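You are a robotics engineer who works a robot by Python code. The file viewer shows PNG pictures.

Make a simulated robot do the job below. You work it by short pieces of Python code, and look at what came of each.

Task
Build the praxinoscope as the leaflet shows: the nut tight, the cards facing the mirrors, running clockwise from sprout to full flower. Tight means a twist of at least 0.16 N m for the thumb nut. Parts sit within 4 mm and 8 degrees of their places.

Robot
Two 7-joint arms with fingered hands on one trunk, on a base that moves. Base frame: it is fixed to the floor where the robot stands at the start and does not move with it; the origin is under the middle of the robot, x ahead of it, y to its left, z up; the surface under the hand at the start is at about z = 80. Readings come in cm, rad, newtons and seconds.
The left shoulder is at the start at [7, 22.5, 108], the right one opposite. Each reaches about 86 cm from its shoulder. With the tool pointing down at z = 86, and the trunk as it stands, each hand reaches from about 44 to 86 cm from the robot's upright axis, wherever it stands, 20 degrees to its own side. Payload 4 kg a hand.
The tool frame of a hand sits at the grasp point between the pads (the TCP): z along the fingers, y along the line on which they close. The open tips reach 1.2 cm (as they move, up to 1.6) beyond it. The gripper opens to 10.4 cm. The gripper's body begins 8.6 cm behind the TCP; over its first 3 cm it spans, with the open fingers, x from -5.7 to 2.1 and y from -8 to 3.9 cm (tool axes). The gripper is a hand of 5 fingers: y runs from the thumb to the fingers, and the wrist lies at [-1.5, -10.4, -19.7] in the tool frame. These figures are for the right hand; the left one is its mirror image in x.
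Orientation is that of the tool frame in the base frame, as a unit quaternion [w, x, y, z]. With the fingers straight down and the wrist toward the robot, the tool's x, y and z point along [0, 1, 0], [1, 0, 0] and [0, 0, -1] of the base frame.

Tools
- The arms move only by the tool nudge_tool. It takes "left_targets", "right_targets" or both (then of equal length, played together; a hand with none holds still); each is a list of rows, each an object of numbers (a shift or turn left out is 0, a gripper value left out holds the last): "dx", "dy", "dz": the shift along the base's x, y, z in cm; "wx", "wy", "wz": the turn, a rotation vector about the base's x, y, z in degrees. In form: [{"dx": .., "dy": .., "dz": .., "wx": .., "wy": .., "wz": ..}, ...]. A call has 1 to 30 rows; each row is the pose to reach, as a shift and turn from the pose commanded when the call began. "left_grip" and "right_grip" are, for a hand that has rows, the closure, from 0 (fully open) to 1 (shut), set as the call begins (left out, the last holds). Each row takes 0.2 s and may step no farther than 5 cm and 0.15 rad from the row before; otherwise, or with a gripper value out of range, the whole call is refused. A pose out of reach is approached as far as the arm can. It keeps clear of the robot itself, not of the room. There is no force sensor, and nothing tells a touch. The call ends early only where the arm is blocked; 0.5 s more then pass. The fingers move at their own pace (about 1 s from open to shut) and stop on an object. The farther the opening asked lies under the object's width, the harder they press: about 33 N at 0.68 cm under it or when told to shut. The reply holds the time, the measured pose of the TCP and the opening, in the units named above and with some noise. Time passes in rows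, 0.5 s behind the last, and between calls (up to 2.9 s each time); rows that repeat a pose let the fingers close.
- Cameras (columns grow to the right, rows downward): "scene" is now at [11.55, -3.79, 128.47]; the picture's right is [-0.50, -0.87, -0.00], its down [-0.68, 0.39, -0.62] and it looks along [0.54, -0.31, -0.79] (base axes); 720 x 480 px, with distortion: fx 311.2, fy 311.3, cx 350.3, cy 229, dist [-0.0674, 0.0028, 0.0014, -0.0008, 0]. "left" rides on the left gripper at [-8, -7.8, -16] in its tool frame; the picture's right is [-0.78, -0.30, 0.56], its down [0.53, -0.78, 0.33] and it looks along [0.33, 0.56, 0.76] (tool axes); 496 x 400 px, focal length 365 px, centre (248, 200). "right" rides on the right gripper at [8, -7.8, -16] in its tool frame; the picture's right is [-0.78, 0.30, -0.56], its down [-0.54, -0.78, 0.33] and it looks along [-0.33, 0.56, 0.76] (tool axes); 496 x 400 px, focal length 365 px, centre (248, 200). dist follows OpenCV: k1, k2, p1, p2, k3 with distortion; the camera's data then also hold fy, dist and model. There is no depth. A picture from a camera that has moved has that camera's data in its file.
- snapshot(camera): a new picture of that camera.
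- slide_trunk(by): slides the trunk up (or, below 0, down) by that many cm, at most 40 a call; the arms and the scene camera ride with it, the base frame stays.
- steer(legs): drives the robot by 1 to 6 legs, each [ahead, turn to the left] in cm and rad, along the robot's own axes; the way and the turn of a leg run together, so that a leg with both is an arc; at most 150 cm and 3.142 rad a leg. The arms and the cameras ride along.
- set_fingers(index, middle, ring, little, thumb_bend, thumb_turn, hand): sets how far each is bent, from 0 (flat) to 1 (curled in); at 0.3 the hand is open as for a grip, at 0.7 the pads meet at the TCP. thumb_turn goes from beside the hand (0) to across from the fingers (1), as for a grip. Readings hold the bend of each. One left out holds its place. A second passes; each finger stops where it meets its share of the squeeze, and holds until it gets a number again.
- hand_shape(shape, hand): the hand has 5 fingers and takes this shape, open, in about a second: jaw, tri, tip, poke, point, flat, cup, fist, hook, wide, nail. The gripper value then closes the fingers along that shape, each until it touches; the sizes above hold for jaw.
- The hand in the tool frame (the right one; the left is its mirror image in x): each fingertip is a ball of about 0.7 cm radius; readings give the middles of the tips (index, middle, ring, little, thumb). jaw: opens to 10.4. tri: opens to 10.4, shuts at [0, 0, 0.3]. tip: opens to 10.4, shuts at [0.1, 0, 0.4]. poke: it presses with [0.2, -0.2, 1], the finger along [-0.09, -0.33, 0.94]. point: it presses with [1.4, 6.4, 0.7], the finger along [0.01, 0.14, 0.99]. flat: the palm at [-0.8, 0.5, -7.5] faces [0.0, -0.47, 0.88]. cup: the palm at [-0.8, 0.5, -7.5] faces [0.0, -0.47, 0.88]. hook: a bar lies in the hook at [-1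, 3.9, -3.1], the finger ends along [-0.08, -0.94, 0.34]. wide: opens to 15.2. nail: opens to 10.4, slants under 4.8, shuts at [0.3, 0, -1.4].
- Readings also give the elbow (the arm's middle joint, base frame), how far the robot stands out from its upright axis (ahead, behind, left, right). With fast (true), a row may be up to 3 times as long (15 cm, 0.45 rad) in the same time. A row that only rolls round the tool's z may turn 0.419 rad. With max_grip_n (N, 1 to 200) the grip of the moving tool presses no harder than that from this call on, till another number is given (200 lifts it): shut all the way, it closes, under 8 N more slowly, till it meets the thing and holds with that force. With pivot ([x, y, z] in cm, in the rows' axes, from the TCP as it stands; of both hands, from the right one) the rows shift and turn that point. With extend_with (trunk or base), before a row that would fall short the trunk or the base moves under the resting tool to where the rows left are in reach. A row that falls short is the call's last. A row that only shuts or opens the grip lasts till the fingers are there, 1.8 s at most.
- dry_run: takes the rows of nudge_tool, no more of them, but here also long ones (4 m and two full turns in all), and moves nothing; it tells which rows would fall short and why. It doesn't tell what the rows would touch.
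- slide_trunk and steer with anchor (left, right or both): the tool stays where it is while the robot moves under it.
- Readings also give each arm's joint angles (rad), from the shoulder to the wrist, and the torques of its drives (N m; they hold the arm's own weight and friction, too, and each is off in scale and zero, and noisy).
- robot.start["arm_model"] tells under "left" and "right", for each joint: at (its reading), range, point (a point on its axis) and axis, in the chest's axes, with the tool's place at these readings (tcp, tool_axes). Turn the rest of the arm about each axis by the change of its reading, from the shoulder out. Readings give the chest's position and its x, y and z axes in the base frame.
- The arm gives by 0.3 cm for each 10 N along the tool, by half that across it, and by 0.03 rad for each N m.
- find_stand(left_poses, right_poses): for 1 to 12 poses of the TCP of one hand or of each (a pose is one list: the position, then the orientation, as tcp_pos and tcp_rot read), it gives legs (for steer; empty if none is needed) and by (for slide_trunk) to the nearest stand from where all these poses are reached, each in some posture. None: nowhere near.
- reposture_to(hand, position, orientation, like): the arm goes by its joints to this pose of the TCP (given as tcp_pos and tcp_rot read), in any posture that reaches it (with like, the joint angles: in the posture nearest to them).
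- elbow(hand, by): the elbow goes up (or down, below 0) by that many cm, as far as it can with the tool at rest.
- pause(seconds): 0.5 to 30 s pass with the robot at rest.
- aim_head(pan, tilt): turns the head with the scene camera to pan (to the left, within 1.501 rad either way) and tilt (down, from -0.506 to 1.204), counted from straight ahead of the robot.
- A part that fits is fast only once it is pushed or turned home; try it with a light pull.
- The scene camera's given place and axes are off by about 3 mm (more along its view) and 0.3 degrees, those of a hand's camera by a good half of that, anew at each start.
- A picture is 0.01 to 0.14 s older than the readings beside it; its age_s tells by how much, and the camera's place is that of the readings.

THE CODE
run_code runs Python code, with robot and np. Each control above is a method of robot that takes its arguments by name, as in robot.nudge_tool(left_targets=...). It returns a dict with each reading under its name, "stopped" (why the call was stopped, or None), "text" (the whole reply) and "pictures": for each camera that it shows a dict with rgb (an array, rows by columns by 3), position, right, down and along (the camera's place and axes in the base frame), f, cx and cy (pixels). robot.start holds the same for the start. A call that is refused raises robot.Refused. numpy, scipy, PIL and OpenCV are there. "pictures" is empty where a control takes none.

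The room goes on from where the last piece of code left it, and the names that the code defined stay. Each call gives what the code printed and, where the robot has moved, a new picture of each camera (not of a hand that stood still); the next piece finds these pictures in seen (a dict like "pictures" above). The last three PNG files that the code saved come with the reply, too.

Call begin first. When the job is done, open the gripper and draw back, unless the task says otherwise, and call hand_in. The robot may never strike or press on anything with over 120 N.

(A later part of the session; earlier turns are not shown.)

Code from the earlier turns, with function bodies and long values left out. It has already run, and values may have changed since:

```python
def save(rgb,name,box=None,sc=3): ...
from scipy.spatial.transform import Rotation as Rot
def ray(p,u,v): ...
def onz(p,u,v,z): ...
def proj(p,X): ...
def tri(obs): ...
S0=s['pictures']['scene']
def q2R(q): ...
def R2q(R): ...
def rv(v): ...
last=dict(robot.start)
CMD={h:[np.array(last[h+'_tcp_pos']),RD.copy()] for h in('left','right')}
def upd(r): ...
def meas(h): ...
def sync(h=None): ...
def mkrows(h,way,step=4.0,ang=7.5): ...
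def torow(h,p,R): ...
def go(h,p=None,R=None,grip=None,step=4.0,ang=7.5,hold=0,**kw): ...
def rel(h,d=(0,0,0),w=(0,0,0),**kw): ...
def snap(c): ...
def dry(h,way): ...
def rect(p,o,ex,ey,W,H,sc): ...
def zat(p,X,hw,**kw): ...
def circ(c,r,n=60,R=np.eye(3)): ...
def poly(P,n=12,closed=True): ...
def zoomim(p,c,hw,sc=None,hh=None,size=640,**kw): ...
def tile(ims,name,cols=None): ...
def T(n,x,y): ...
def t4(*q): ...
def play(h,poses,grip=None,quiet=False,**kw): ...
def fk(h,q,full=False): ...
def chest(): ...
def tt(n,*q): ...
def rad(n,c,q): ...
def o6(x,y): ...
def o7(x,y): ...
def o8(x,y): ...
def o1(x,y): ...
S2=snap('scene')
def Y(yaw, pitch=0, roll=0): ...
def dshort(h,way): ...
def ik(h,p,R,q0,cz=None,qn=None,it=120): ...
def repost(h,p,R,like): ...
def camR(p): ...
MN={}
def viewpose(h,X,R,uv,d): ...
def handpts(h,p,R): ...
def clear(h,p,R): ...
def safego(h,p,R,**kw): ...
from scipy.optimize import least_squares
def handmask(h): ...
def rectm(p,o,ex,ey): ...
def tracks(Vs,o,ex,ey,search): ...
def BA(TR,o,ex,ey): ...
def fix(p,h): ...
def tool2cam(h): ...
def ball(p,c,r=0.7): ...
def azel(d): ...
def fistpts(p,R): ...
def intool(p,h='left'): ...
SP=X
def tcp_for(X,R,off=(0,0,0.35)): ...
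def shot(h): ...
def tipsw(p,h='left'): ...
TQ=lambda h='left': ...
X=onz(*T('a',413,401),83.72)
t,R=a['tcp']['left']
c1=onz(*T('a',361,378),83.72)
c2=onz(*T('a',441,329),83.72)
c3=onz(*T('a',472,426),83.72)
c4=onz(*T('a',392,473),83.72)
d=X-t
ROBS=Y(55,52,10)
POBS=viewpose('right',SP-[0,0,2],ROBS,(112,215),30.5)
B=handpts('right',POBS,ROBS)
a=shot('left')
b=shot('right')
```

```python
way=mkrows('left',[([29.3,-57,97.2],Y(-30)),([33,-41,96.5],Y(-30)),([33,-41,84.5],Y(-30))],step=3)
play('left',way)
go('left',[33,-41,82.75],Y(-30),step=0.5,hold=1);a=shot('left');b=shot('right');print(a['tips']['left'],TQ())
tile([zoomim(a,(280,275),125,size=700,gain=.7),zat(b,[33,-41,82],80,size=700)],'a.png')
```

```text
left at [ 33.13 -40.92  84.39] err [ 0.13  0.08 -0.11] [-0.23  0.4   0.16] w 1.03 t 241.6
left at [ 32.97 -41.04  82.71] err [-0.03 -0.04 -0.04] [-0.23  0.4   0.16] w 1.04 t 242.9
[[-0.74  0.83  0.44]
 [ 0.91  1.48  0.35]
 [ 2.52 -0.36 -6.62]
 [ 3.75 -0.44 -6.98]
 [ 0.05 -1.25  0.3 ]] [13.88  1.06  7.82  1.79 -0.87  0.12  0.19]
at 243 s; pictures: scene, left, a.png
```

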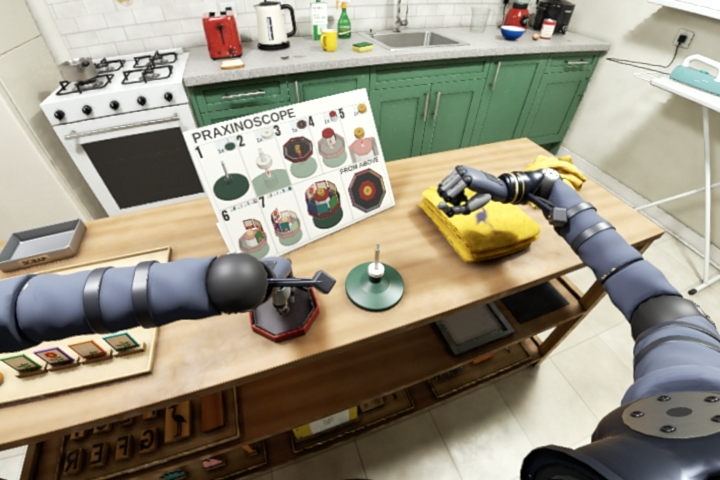

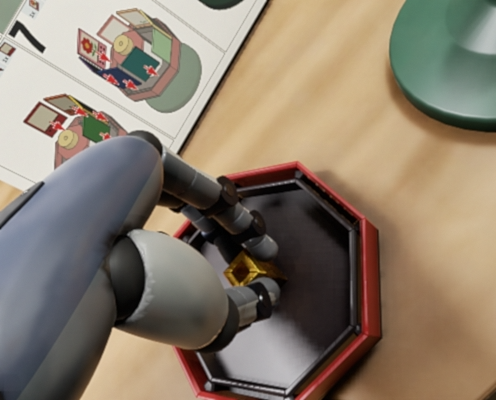

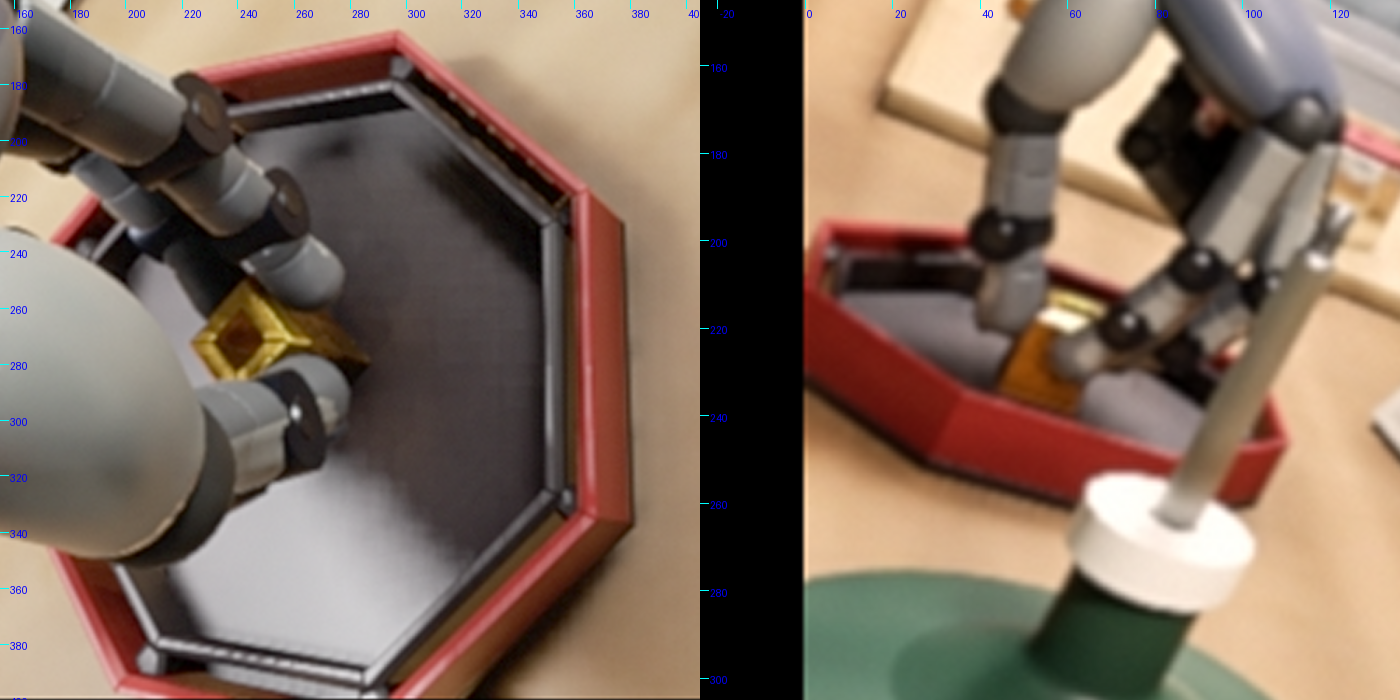

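```python
rel('left',(0,0,-0.2),hold=1);print(TQ())
rel('left',grip=0.6,hold=2)
rel('left',(0,0,6),step=2)
go('left',[31,-38,91],Y(-30),hold=1);a=shot('left');b=shot('right')
upd(robot.hand_shape(shape='wide',hand='left'));print(last['left_fingertips'],last['left_grip_width'])
rel('left',grip=0.1,hold=1);print(last['left_fingertips'],last['left_grip_width'])
rel('left',grip=0.2,hold=1);print(last['left_fingertips'],last['left_grip_width']);c=shot('right')
tile([zat(a,[33,-41,82],110,size=800,gain=.7),zat(b,[33,-41,82],70,size=800)],'a.png');tile([zoomim(c,(120,150),120,size=800)],'b.png')
```

```text
left at [ 32.84 -41.02  82.65] err [-0.16 -0.02  0.1 ] [-0.27  0.24  0.16] w 1.04 t 243.6
[12.65  1.12  6.48  1.84 -0.38  0.07  0.09]
left at [ 32.94 -41.01  82.57] err [-0.06 -0.01  0.02] [-0.23  0.4   0.16] w 4.14 t 245.4
left at [ 32.79 -40.98  88.54] err [-0.21  0.02 -0.01] [-0.23  0.4   0.16] w 4.14 t 246.6
left at [ 31.01 -37.84  91.09] err [0.01 0.16 0.09] [-0.23  0.4   0.16] w 4.14 t 247.6
[[-0.6, 8.16, -1.26], [1.14, 7.89, -1.12], [2.8, 7.81, -1.42], [4.45, 6.94, -2.78], [0.22, -8.18, -1.27]] 14.85
left at [ 31.   -37.83  91.12] err [0.   0.17 0.12] [-0.17  0.3   0.16] w 13.71 t 250.2
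[[-0.64, 7.53, -0.8], [1.11, 7.58, -0.71], [2.71, 7.66, -1.09], [4.32, 7.09, -2.96], [0.04, -7.48, -0.76]] 13.71
left at [ 31.   -37.83  91.12] err [0.   0.17 0.12] [-0.17  0.3   0.16] w 12.13 t 251.5
[[-0.63, 6.66, -0.15], [1.1, 6.79, -0.11], [2.76, 6.87, -0.51], [4.27, 6.53, -2.49], [0.06, -6.78, -0.41]] 12.13
at 252 s; pictures: scene, left, a.png, b.png
```

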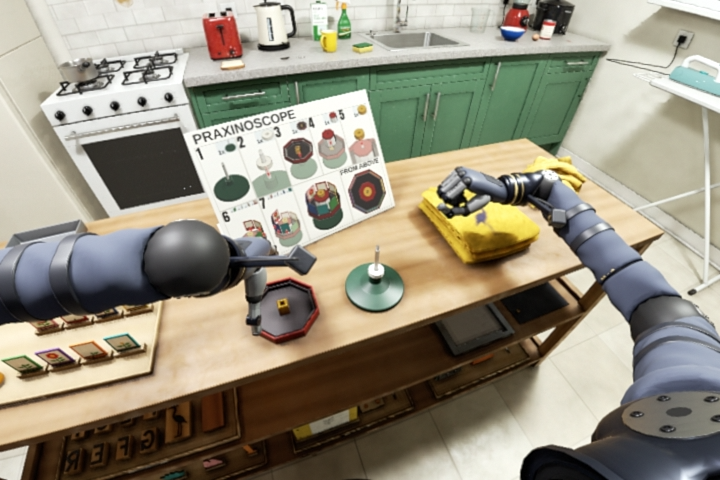

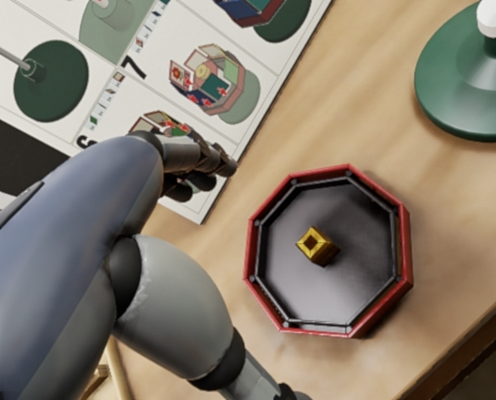

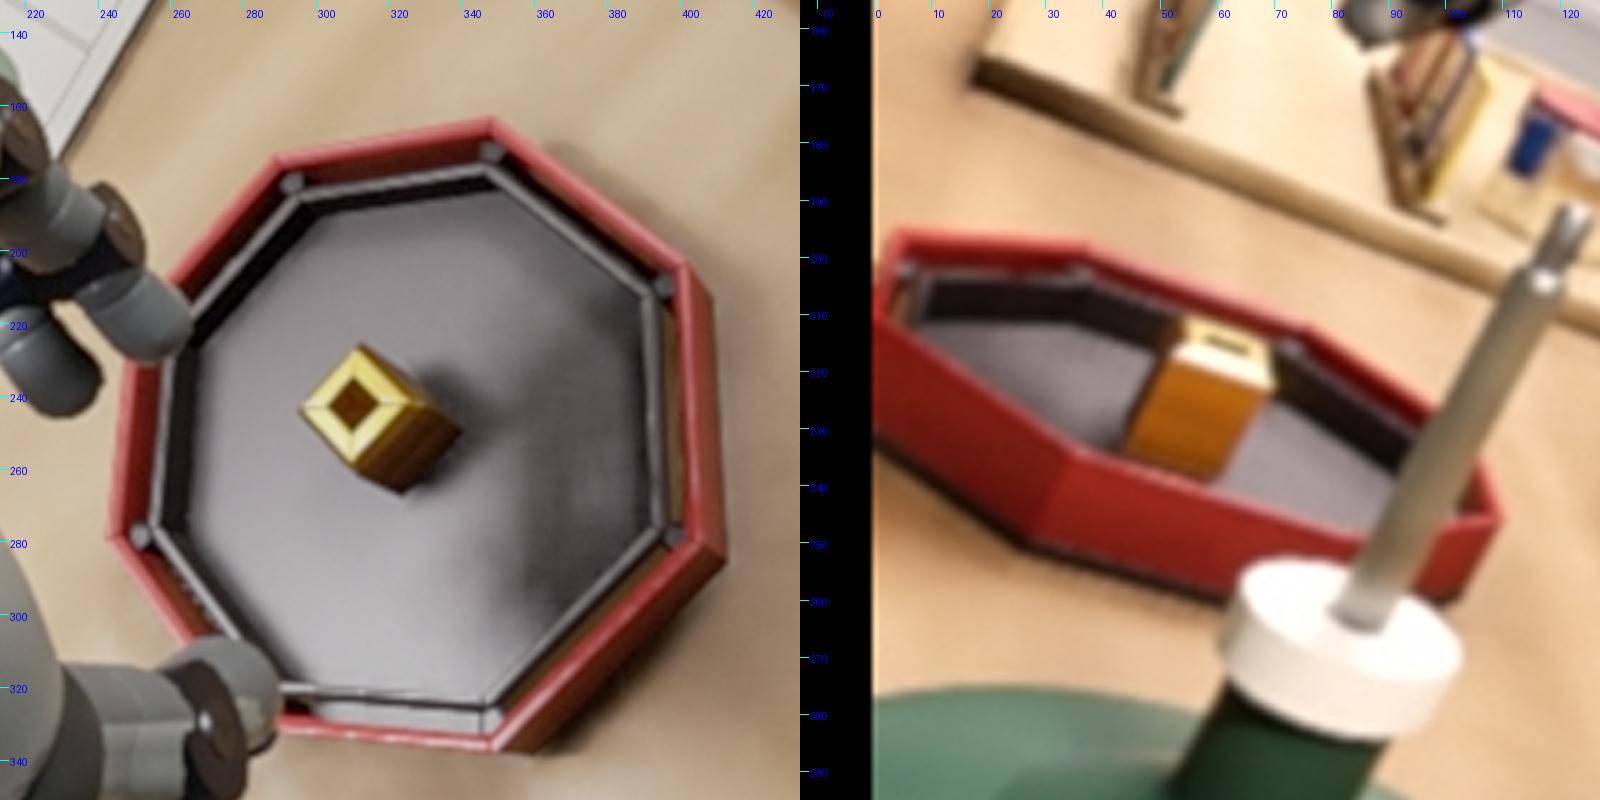

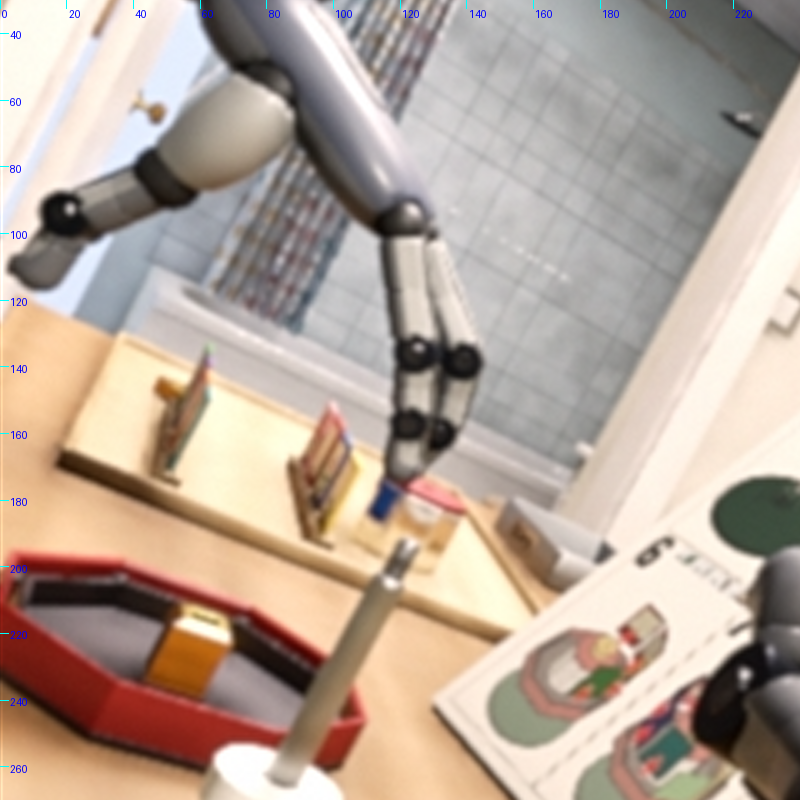

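```python
X,e=tt('a',(353,404),(1227,344));print(X,e);HB2=X
cs=[onz(*T('a',*q),X[2]-0.88) for q in((275,156),(493,117),(690,265),(705,541),(494,752),(107,537))]
for c in cs: d=c-X;print(np.round(np.hypot(*d[:2]),2),np.round(np.degrees(np.arctan2(d[1],d[0])),1))
cs=[onz(*T('a',*q),X[2]) for q in((353,379),(378,402),(352,429),(329,406))]
for c in cs: d=c-X;print(np.round(np.hypot(*d[:2]),2),np.round(np.degrees(np.arctan2(d[1],d[0])),1))
upd(robot.hand_shape(shape='tip',hand='left'))
rel('left',grip=0.62,hold=1);print(last['left_fingertips'],last['left_bend'])
upd(robot.set_fingers(hand='left',middle=0.35));print(last['left_fingertips'],last['left_bend'],last['left_shape'])
upd(robot.set_fingers(hand='left',index=0.62,thumb_bend=0.62));print(last['left_fingertips'],last['left_bend'],last['left_grip_width'])
upd(robot.set_fingers(hand='left',index=0.55,thumb_bend=0.55));print(last['left_fingertips'],last['left_bend'],last['left_grip_width'])
```

```text
[ 33.26 -40.43  83.14] [0.02, 0.02]
6.77 -34.4
6.75 -79.1
6.73 -125.1
6.73 -169.1
6.74 145.0
6.76 54.3
0.53 -53.2
0.52 -144.1
0.49 120.6
0.54 32.5
left at [ 31.   -37.83  91.11] err [0.   0.17 0.11] [-0.17  0.3   0.16] w 4.03 t 254.4
[[-0.04, 2.58, 0.4], [0.82, -0.36, -4.7], [2.46, -0.79, -5.49], [3.54, -0.83, -6.27], [-0.07, -2.72, 0.32]] [0.55, 0.93, 0.95, 0.96, 0.54, 1.0]
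[[-0.01, 2.67, 0.45], [1.01, -0.09, -3.55], [2.46, -0.79, -5.49], [3.54, -0.83, -6.27], [-0.01, -2.83, 0.28]] [0.54, 0.86, 0.95, 0.96, 0.54, 1.0] fingers
[[-0.46, 1.8, 0.38], [1.02, 1.24, -1.94], [2.46, -0.79, -5.49], [3.54, -0.83, -6.27], [-0.07, -1.9, 0.37]] [0.62, 0.75, 0.95, 0.96, 0.61, 1.0] 2.2
[[-0.62, 2.72, 0.43], [1.1, 3.33, -0.76], [2.46, -0.79, -5.49], [3.54, -0.83, -6.27], [0.05, -2.75, 0.27]] [0.55, 0.56, 0.95, 0.96, 0.54, 1.0] 4.02
at 258 s; pictures: scene, left
```

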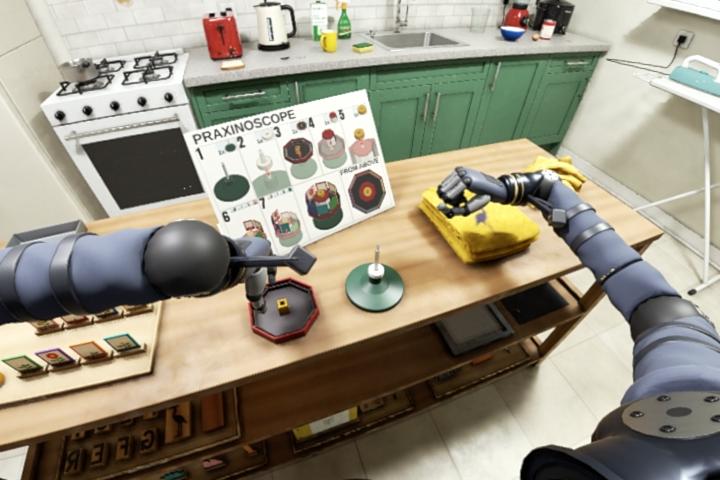

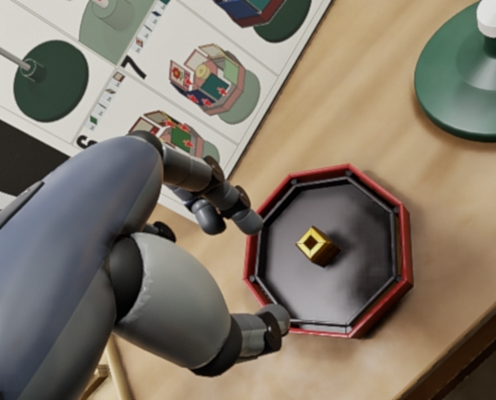

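```python
upd(robot.hand_shape(shape='tip',hand='left'))
RH=Y(-12)
go('left',[HB2[0],HB2[1],88],RH,grip=0.64,step=2,hold=3)
go('left',[HB2[0],HB2[1],82.6],RH,step=1,hold=1);a=shot('left');b=shot('right');print(a['tips']['left'])
tile([zat(a,HB2,45,pts=[HB2],gain=.7),zat(b,HB2,30,pts=[HB2])],'a.png')
```

```text
left at [ 33.14 -40.36  88.06] err [-0.12  0.07  0.06] [-0.11  0.5   0.3 ] w 3.82 t 260.9
left at [ 33.1  -40.48  82.46] err [-0.16 -0.05 -0.14] [-0.02  0.57  0.3 ] w 3.76 t 262.5
[[-0.01  2.58  0.37]
 [ 0.93 -0.45 -4.67]
 [ 2.47 -0.78 -5.52]
 [ 3.67 -0.78 -6.13]
 [ 0.02 -2.72  0.34]]
at 263 s; pictures: scene, left, a.png
```

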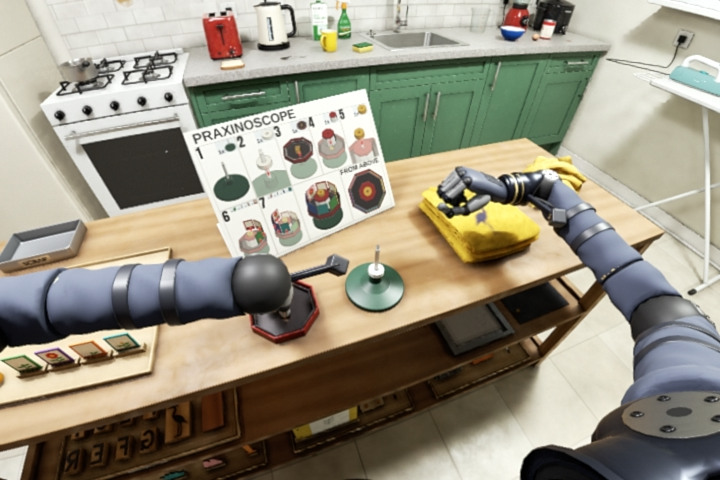

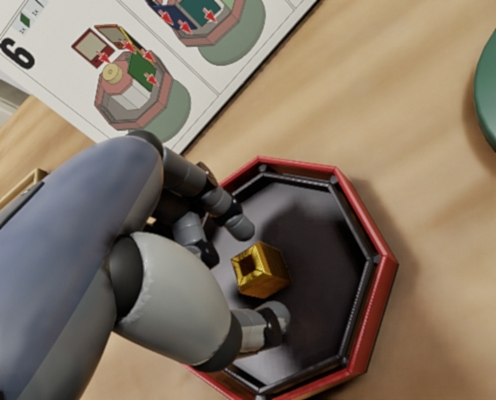

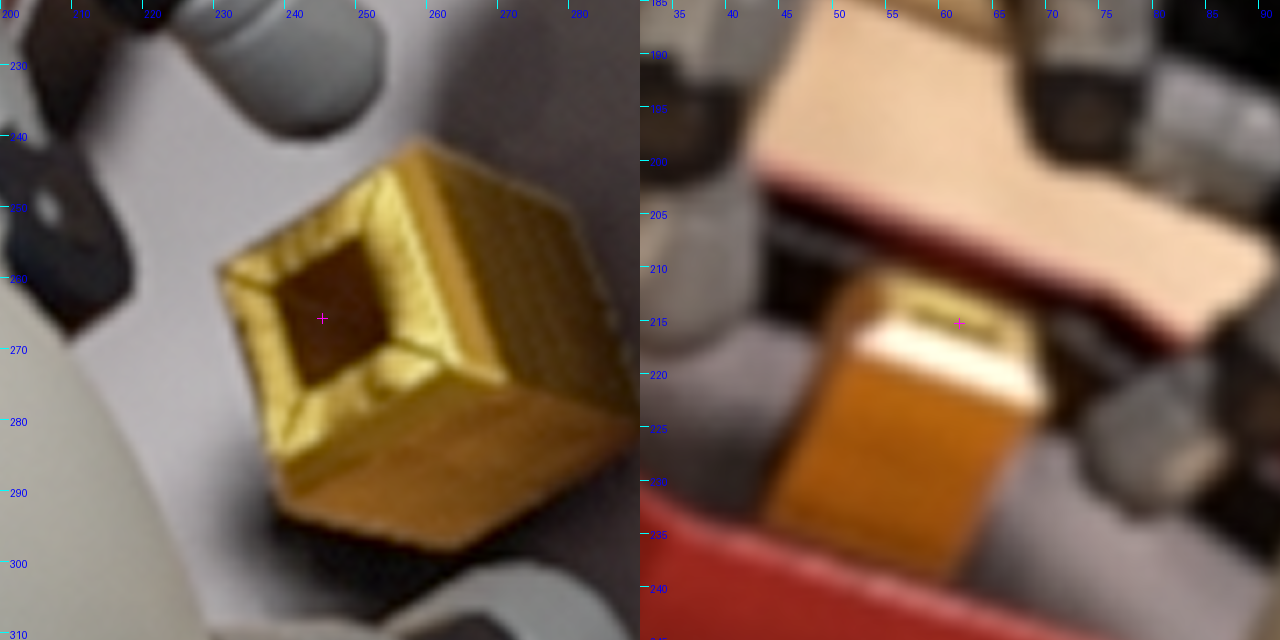

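```python
X,e=tt('a',(333,311),(957,326));t,R=a['tcp']['left'];print(X,e,R.T@(X-t))
d=X-t;d[2]=0.08
rel('left',d,hold=1)
rel('left',grip=1.0,max_grip_n=15,hold=4);print(TQ(),last['left_fingertips'],last['left_bend']);a=shot('left')
upd(robot.set_fingers(hand='left',middle=0.4));upd(robot.pause(seconds=2.5));print(last['left_fingertips'],last['left_bend'],last['left_grip_width'])
rel('left',(0,0,1),step=0.4,hold=3);print(TQ(),last['left_fingertips']);b=shot('left');c=shot('right')
tile([zoomim(a,(255,265),120,gain=.7),zoomim(b,(255,265),120,gain=.7),zat(c,HB2,60)],'a.png')
```

```text
[ 33.22 -40.53  83.14] [0.02, 0.02] [-0.04  0.11 -0.6 ]
left at [ 33.39 -40.43  82.77] err [0.03 0.06 0.09] [-0.11  0.5   0.3 ] w 3.76 t 263.3
left at [ 33.38 -40.44  82.75] err [0.02 0.05 0.07] [-0.11  0.5   0.3 ] w 1.38 t 265.6
[14.01  1.16  7.55  1.49 -0.81 -0.05  0.14] [[-0.01, 1.43, 0.37], [0.9, -0.29, -5.72], [2.49, -0.5, -6.39], [3.57, -0.78, -7.07], [-0.15, -1.51, 0.25]] [0.64, 1.0, 1.0, 1.0, 0.64, 1.0]
[[-0.01, 1.43, 0.37], [1.06, 0.0, -3.99], [2.55, -0.54, -6.51], [3.71, -0.59, -7.04], [-0.15, -1.51, 0.25]] [0.64, 0.88, 1.0, 1.0, 0.64, 1.0] 1.39
left at [ 33.35 -40.6   83.72] err [-0.01 -0.11  0.04] [-0.02  0.57  0.3 ] w 1.39 t 270.6
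[13.83  1.2   7.53  1.7  -0.94 -0.08  0.06] [[-0.01, 1.43, 0.37], [1.06, 0.0, -3.99], [2.55, -0.54, -6.51], [3.71, -0.59, -7.04], [-0.15, -1.51, 0.25]]
at 271 s; pictures: scene, left, a.png
```

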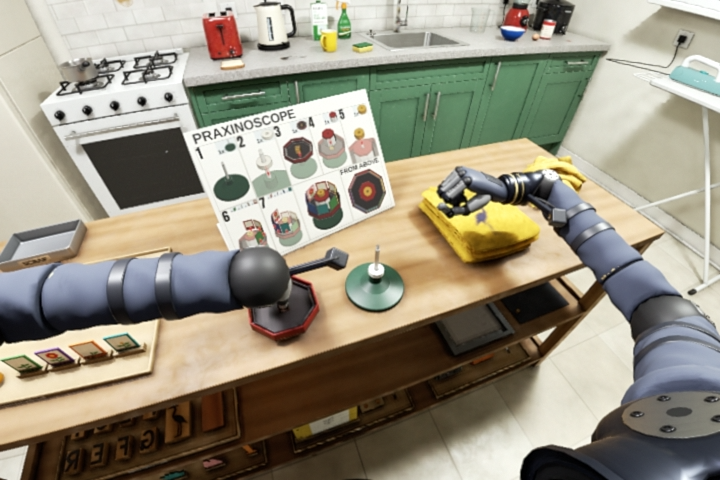

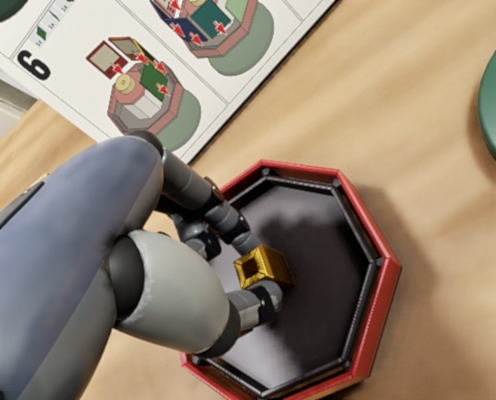

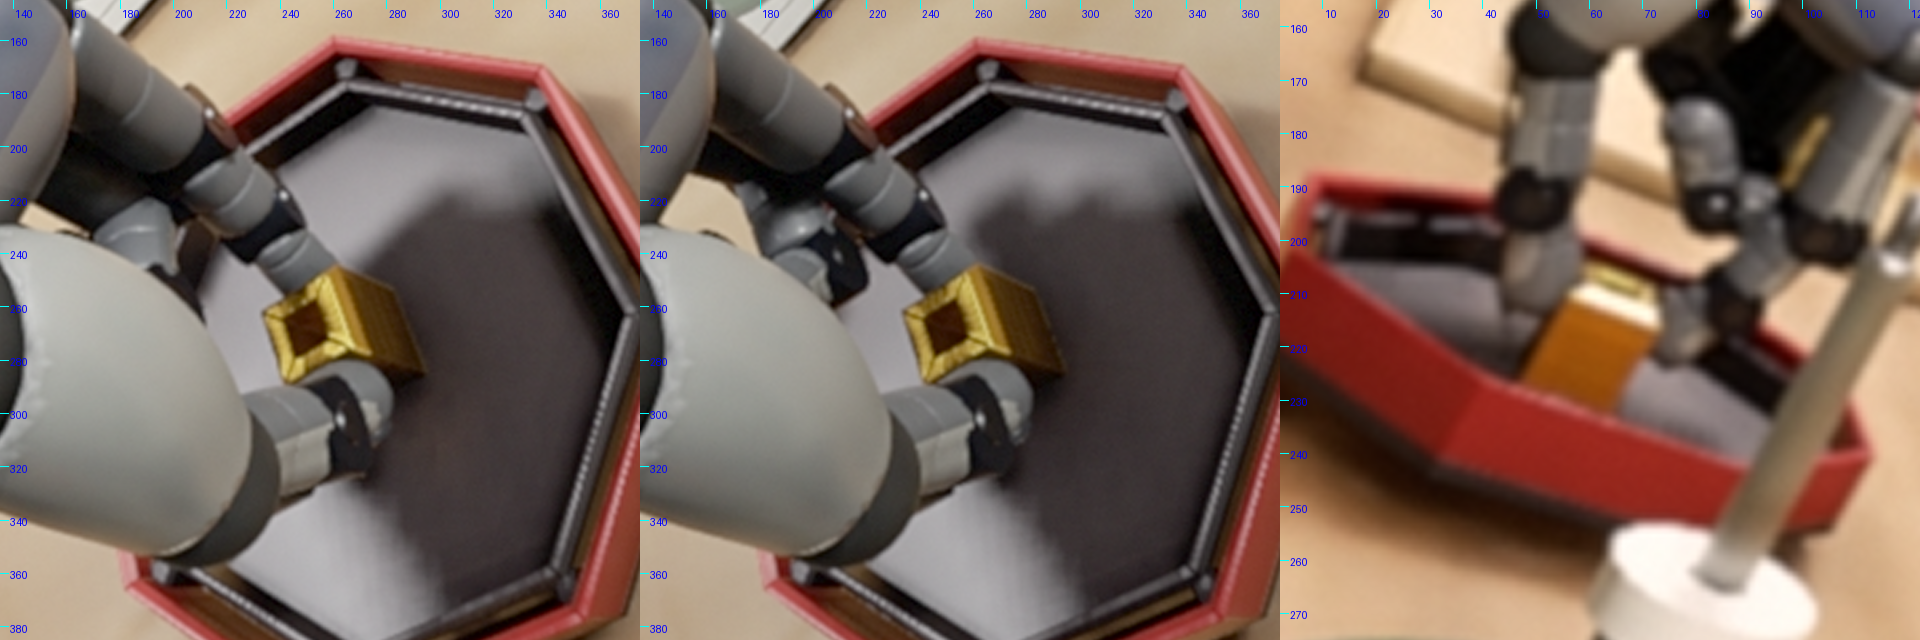

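```python
for i in range(4):
    upd(robot.set_fingers(hand='left',middle=0.45));print(last['left_fingertips'],last['left_bend'],last['left_grip_width'])
    if last['left_bend'][1]<0.52: break
b=shot('left');c=shot('right')
tile([zoomim(b,(255,265),120,gain=.7),zat(c,HB2,60)],'a.png')
```

```text
[[-0.01, 1.43, 0.37], [0.98, 0.68, -2.75], [2.55, -0.54, -6.51], [3.71, -0.59, -7.04], [-0.15, -1.51, 0.25]] [0.64, 0.8, 1.0, 1.0, 0.64, 1.0] 1.39
[[-0.01, 1.43, 0.37], [1.13, 1.92, -1.48], [2.55, -0.54, -6.51], [3.71, -0.59, -7.04], [-0.15, -1.51, 0.25]] [0.64, 0.72, 1.0, 1.0, 0.64, 1.0] 1.39
[[-0.01, 1.43, 0.37], [1.01, 2.47, -0.85], [2.55, -0.54, -6.51], [3.71, -0.59, -7.04], [-0.07, -1.44, 0.16]] [0.64, 0.63, 1.0, 1.0, 0.64, 1.0] 1.38
[[-0.01, 1.43, 0.37], [1.09, 3.01, -0.28], [2.55, -0.54, -6.51], [3.71, -0.59, -7.04], [-0.07, -1.44, 0.16]] [0.64, 0.55, 1.0, 1.0, 0.63, 1.0] 1.38
at 275 s; pictures: scene, a.png
```

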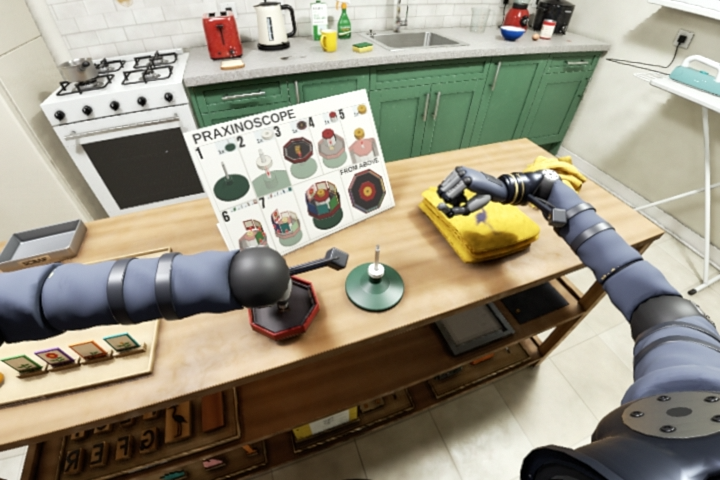

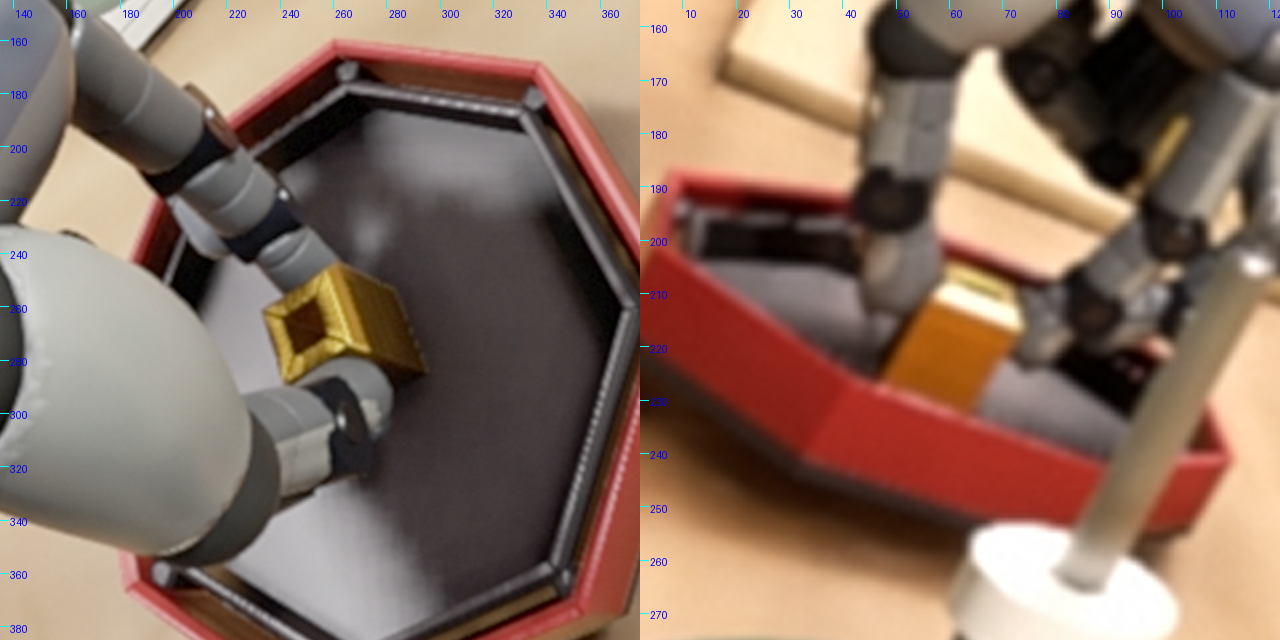

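```python
play('left',mkrows('left',[([33,-41,97],Y(-15)),([SP[0]+0.1,SP[1]+0.05,97],Y(-25))],step=2.5))
go('left',[SP[0]+0.1,SP[1]+0.05,95.9],Y(-25),step=0.6,hold=2);a=shot('left');b=shot('right');print(a['tips']['left'])
tile([zoomim(a,(280,275),125,size=950,gain=.7),zoomim(b,(135,205),105,size=950)],'a.png')
```

```text
left at [ 29.03 -58.44  97.07] err [-0.11  0.03  0.07] [0.01 0.41 0.19] w 1.38 t 278.1
left at [ 29.05 -58.59  95.98] err [-0.09 -0.12  0.08] [0.01 0.41 0.19] w 1.38 t 279.0
[[-0.01  1.43  0.37]
 [ 1.09  3.1  -0.16]
 [ 2.55 -0.54 -6.51]
 [ 3.71 -0.59 -7.04]
 [-0.07 -1.44  0.16]]
at 279 s; pictures: scene, left, a.png
```

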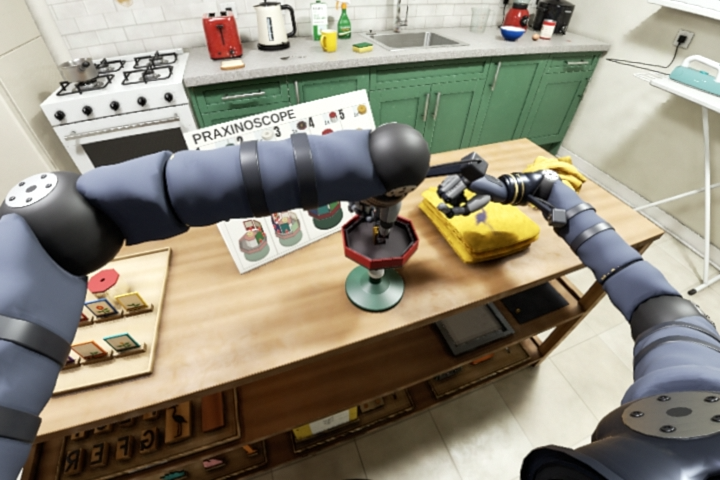

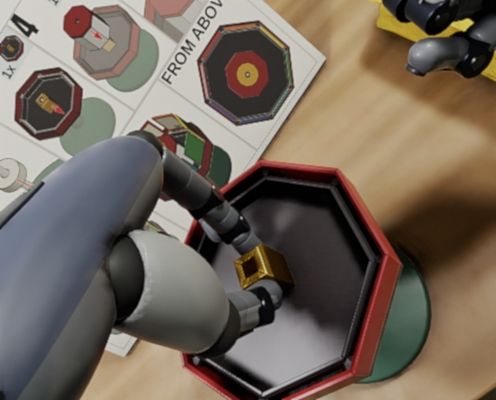

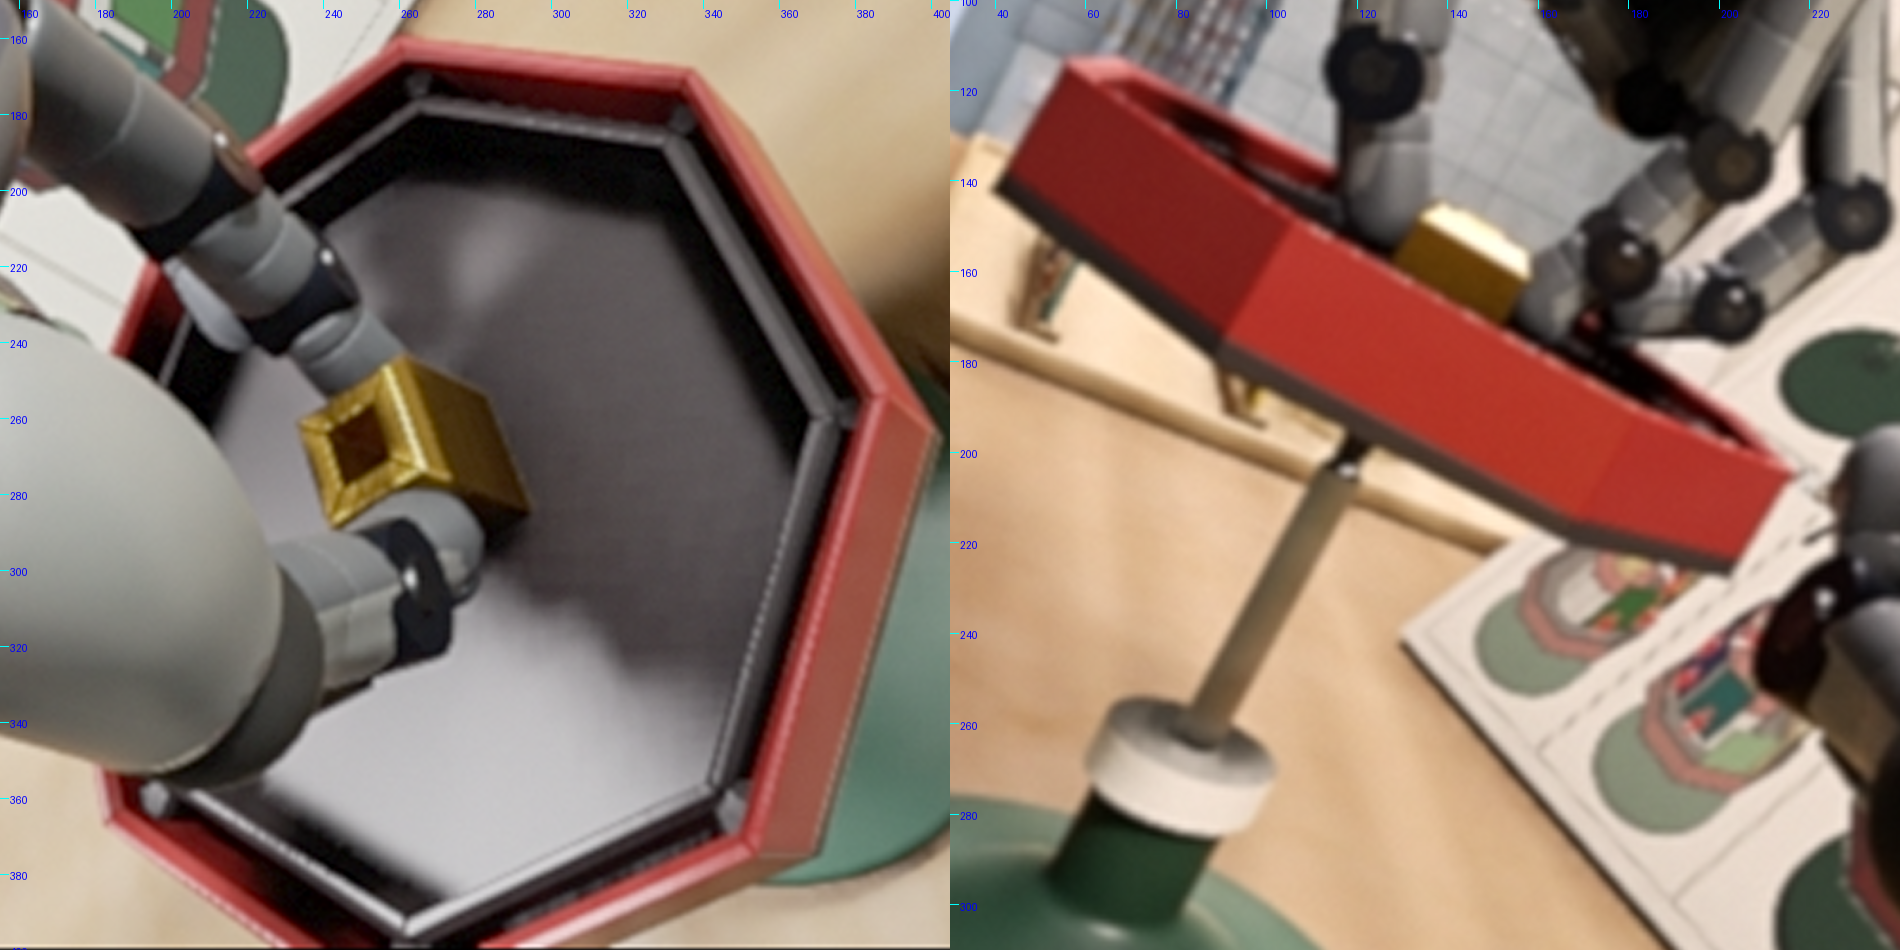

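```python
def octa(r,z): a=np.radians(22.5+45*np.arange(8));return np.stack([r*np.cos(a),r*np.sin(a),z+0*a],1)
def sq(h,z): return np.array([[h,h,z],[-h,h,z],[-h,-h,z],[h,-h,z]])
DM=dict(top=octa(6.78,2.1),bot=octa(6.78,0.3),hole=np.array([[0,0,3.0]]),post=octa(6.24,1.45),hubfoot=sq(.95,.3),inner=octa(5.86,1.4))
def fitpose(model,obs,p0,R0,free=6,prior=None,verbose=True):
    def tf(x,P): return p0+x[:3]+P@(Rot.from_rotvec(x[3:]).as_matrix()@R0).T
    x=np.zeros(6)
    for it in range(2):
        idx=[np.argmin(np.linalg.norm(proj(p,tf(x,model[k]))-[u,v],axis=1)) for k,(p,u,v) in obs]
        def f(x):
            r=np.concatenate([proj(p,tf(x,model[k][i]))[0]-[u,v] for (k,(p,u,v)),i in zip(obs,idx)])
            return r if prior is None else np.r_[r,x/np.array(prior)]
        s=least_squares(f,x,loss='soft_l1');x=s.x
    P=p0+x[:3];R=Rot.from_rotvec(x[3:]).as_matrix()@R0
    if verbose: print('pos',P,'axis tilt(deg toward x,y)',np.degrees(R[:2,2]),'yaw',round(np.degrees(np.arctan2(R[1,0],R[0,0])),1),'res',np.round(np.linalg.norm(s.fun[:2*len(obs)].reshape(-1,2),axis=1),1))
    return P,R
obs=[('top',T('a',*q)) for q in((400,39),(693,70),(885,393),(755,852),(105,818),(1067,62),(1289,221),(1629,415),(1792,475))]+[('bot',T('a',*q)) for q in((937,432),(818,855),(1003,172),(1222,339),(1577,519),(1735,558))]+[('hole',T('a',359,443))]
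Pd,Rd=fitpose(DM,obs,np.array([29.05,-58.55,93.3]),rv([0,0,-25]))
print(tt('a',(1349,470),(1349,470)) if False else '')
# spindle as seen by the right camera now
o,d=ray(*T('a',1347,466));k=(SP[:2]-o[:2])@d[:2]/(d[:2]@d[:2]);print('shoulder',o+k*d)
L=[poly(Pd+DM[k]@Rd.T) for k in('top','bot','inner','hubfoot')]
tile([zoomim(a,(280,275),125,size=950,gain=.7,lines=L),zoomim(b,(135,205),105,size=950,lines=L,pts=[Pd,SP])],'b.png')
```

```text
pos [ 28.94 -58.61  93.36] axis tilt(deg toward x,y) [ 2.69 -0.34] yaw -24.3 res [0.6 0.9 1.7 1.6 2.3 0.3 1.7 3.  1.4 0.7 1.6 0.4 0.8 1.  2.8 1.3]

shoulder [ 29.01 -58.5   91.56]
at 279 s; pictures: b.png
```

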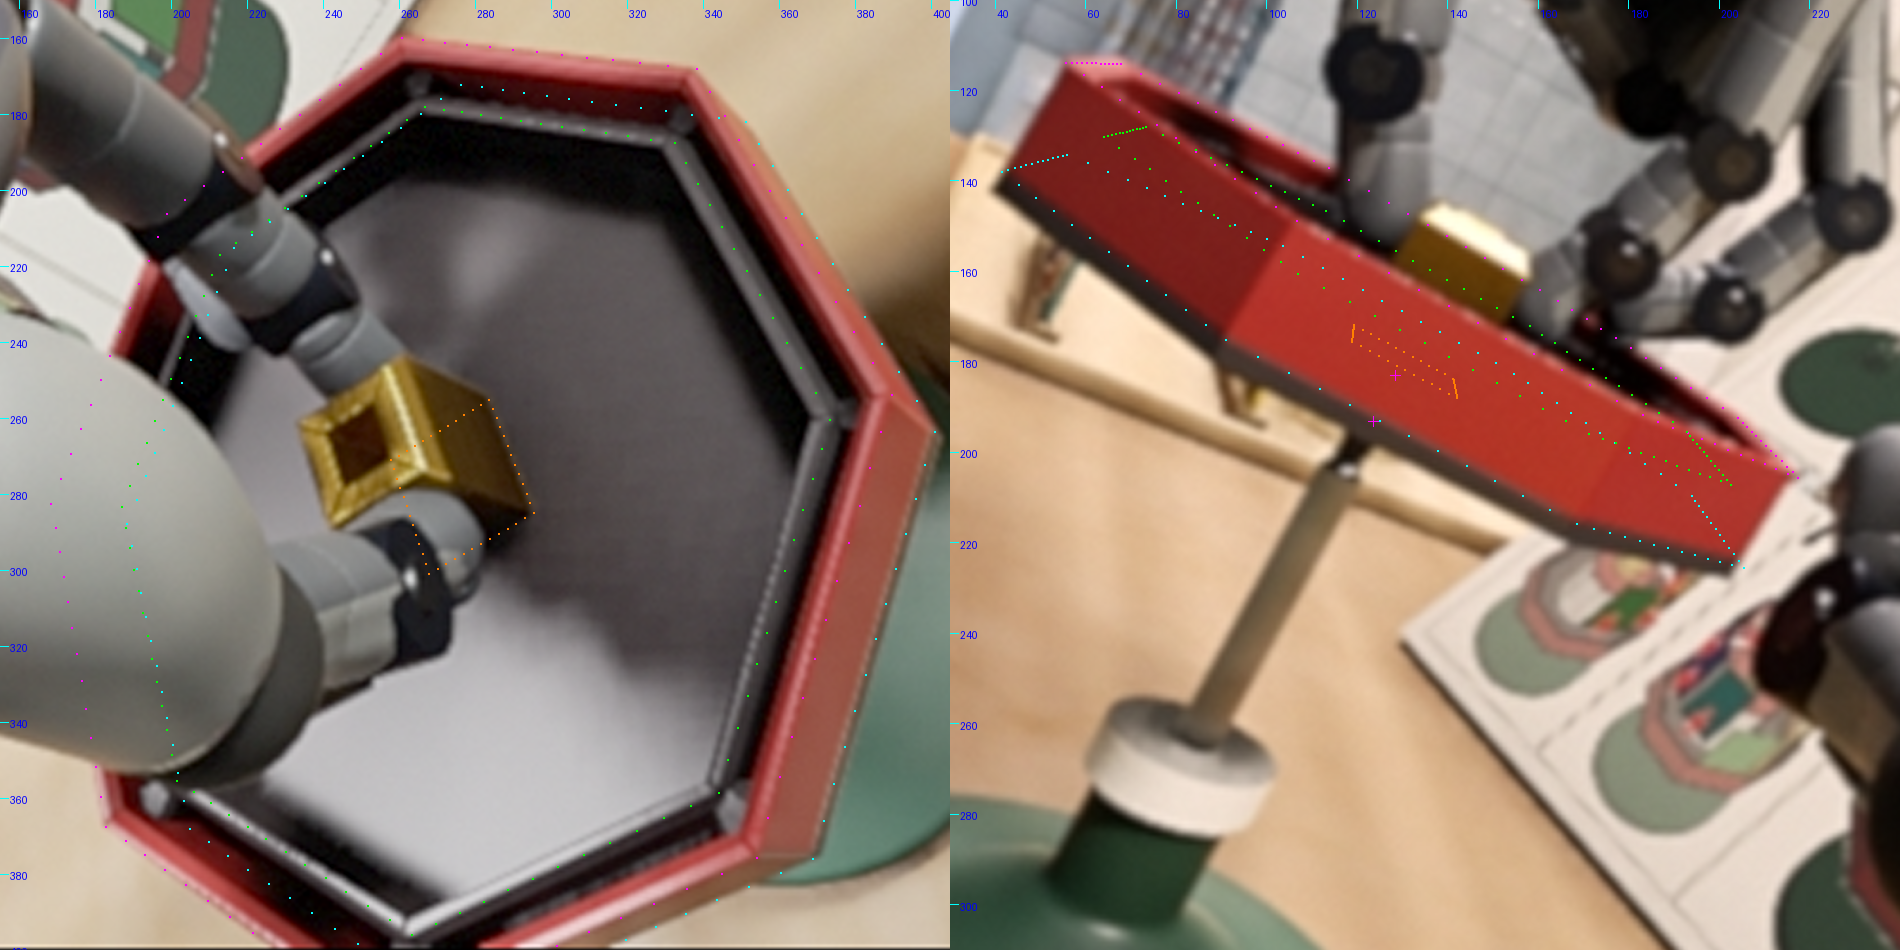

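```python
def alignpart(P,R,target,h='left',t=None,**kw):
    # move the hand so that the held part's point P (axis R[:,2]) goes to target, upright
    ax=R[:,2];w=np.cross(ax,[0,0,1.]);Rc=Rot.from_rotvec(w).as_matrix()
    t=meas(h)[0] if t is None else t
    d=(np.array(target)+Rc@(t-P))-t
    return go(h,CMD[h][0]+d,Rc@CMD[h][1],**kw)
alignpart(Pd,Rd,[29.03,-58.5,92.9],hold=1);print(TQ())
for i in range(3):
    rel('left',(0,0,-0.4),step=0.2,hold=0);print(TQ(),last['left_fingertips'][0],last['left_fingertips'][4])
a=shot('left');b=shot('right')
tile([zoomim(a,(280,275),125,size=950,gain=.7),zoomim(b,(135,215),105,size=950)],'a.png')
```

```text
left at [ 28.97 -58.56  95.47] err [-0.14 -0.22  0.03] [-0.09  0.38  0.34] w 1.38 t 279.7
[14.48  2.49  8.01 -0.61 -0.94  0.11  0.03]
left at [ 29.07 -58.45  95.18] err [-0.04 -0.11  0.14] [-0.09  0.38  0.25] w 1.38 t 280.5
[14.11  3.1   7.46  0.07 -1.07  0.15  0.04] [-0.01, 1.43, 0.37] [-0.07, -1.44, 0.16]
left at [ 29.02 -58.35  94.56] err [-0.09 -0.01 -0.08] [-0.09  0.38  0.25] w 1.38 t 281.1
[14.11  3.39  8.03  0.27 -1.03  0.17  0.17] [-0.01, 1.43, 0.37] [-0.07, -1.44, 0.16]
left at [ 29.04 -58.46  94.17] err [-0.07 -0.12 -0.07] [-0.09  0.38  0.25] w 1.38 t 281.8
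[14.05  2.29  7.94 -0.45 -1.03  0.1   0.17] [-0.01, 1.43, 0.37] [-0.07, -1.44, 0.16]
at 282 s; pictures: scene, left, a.png
```

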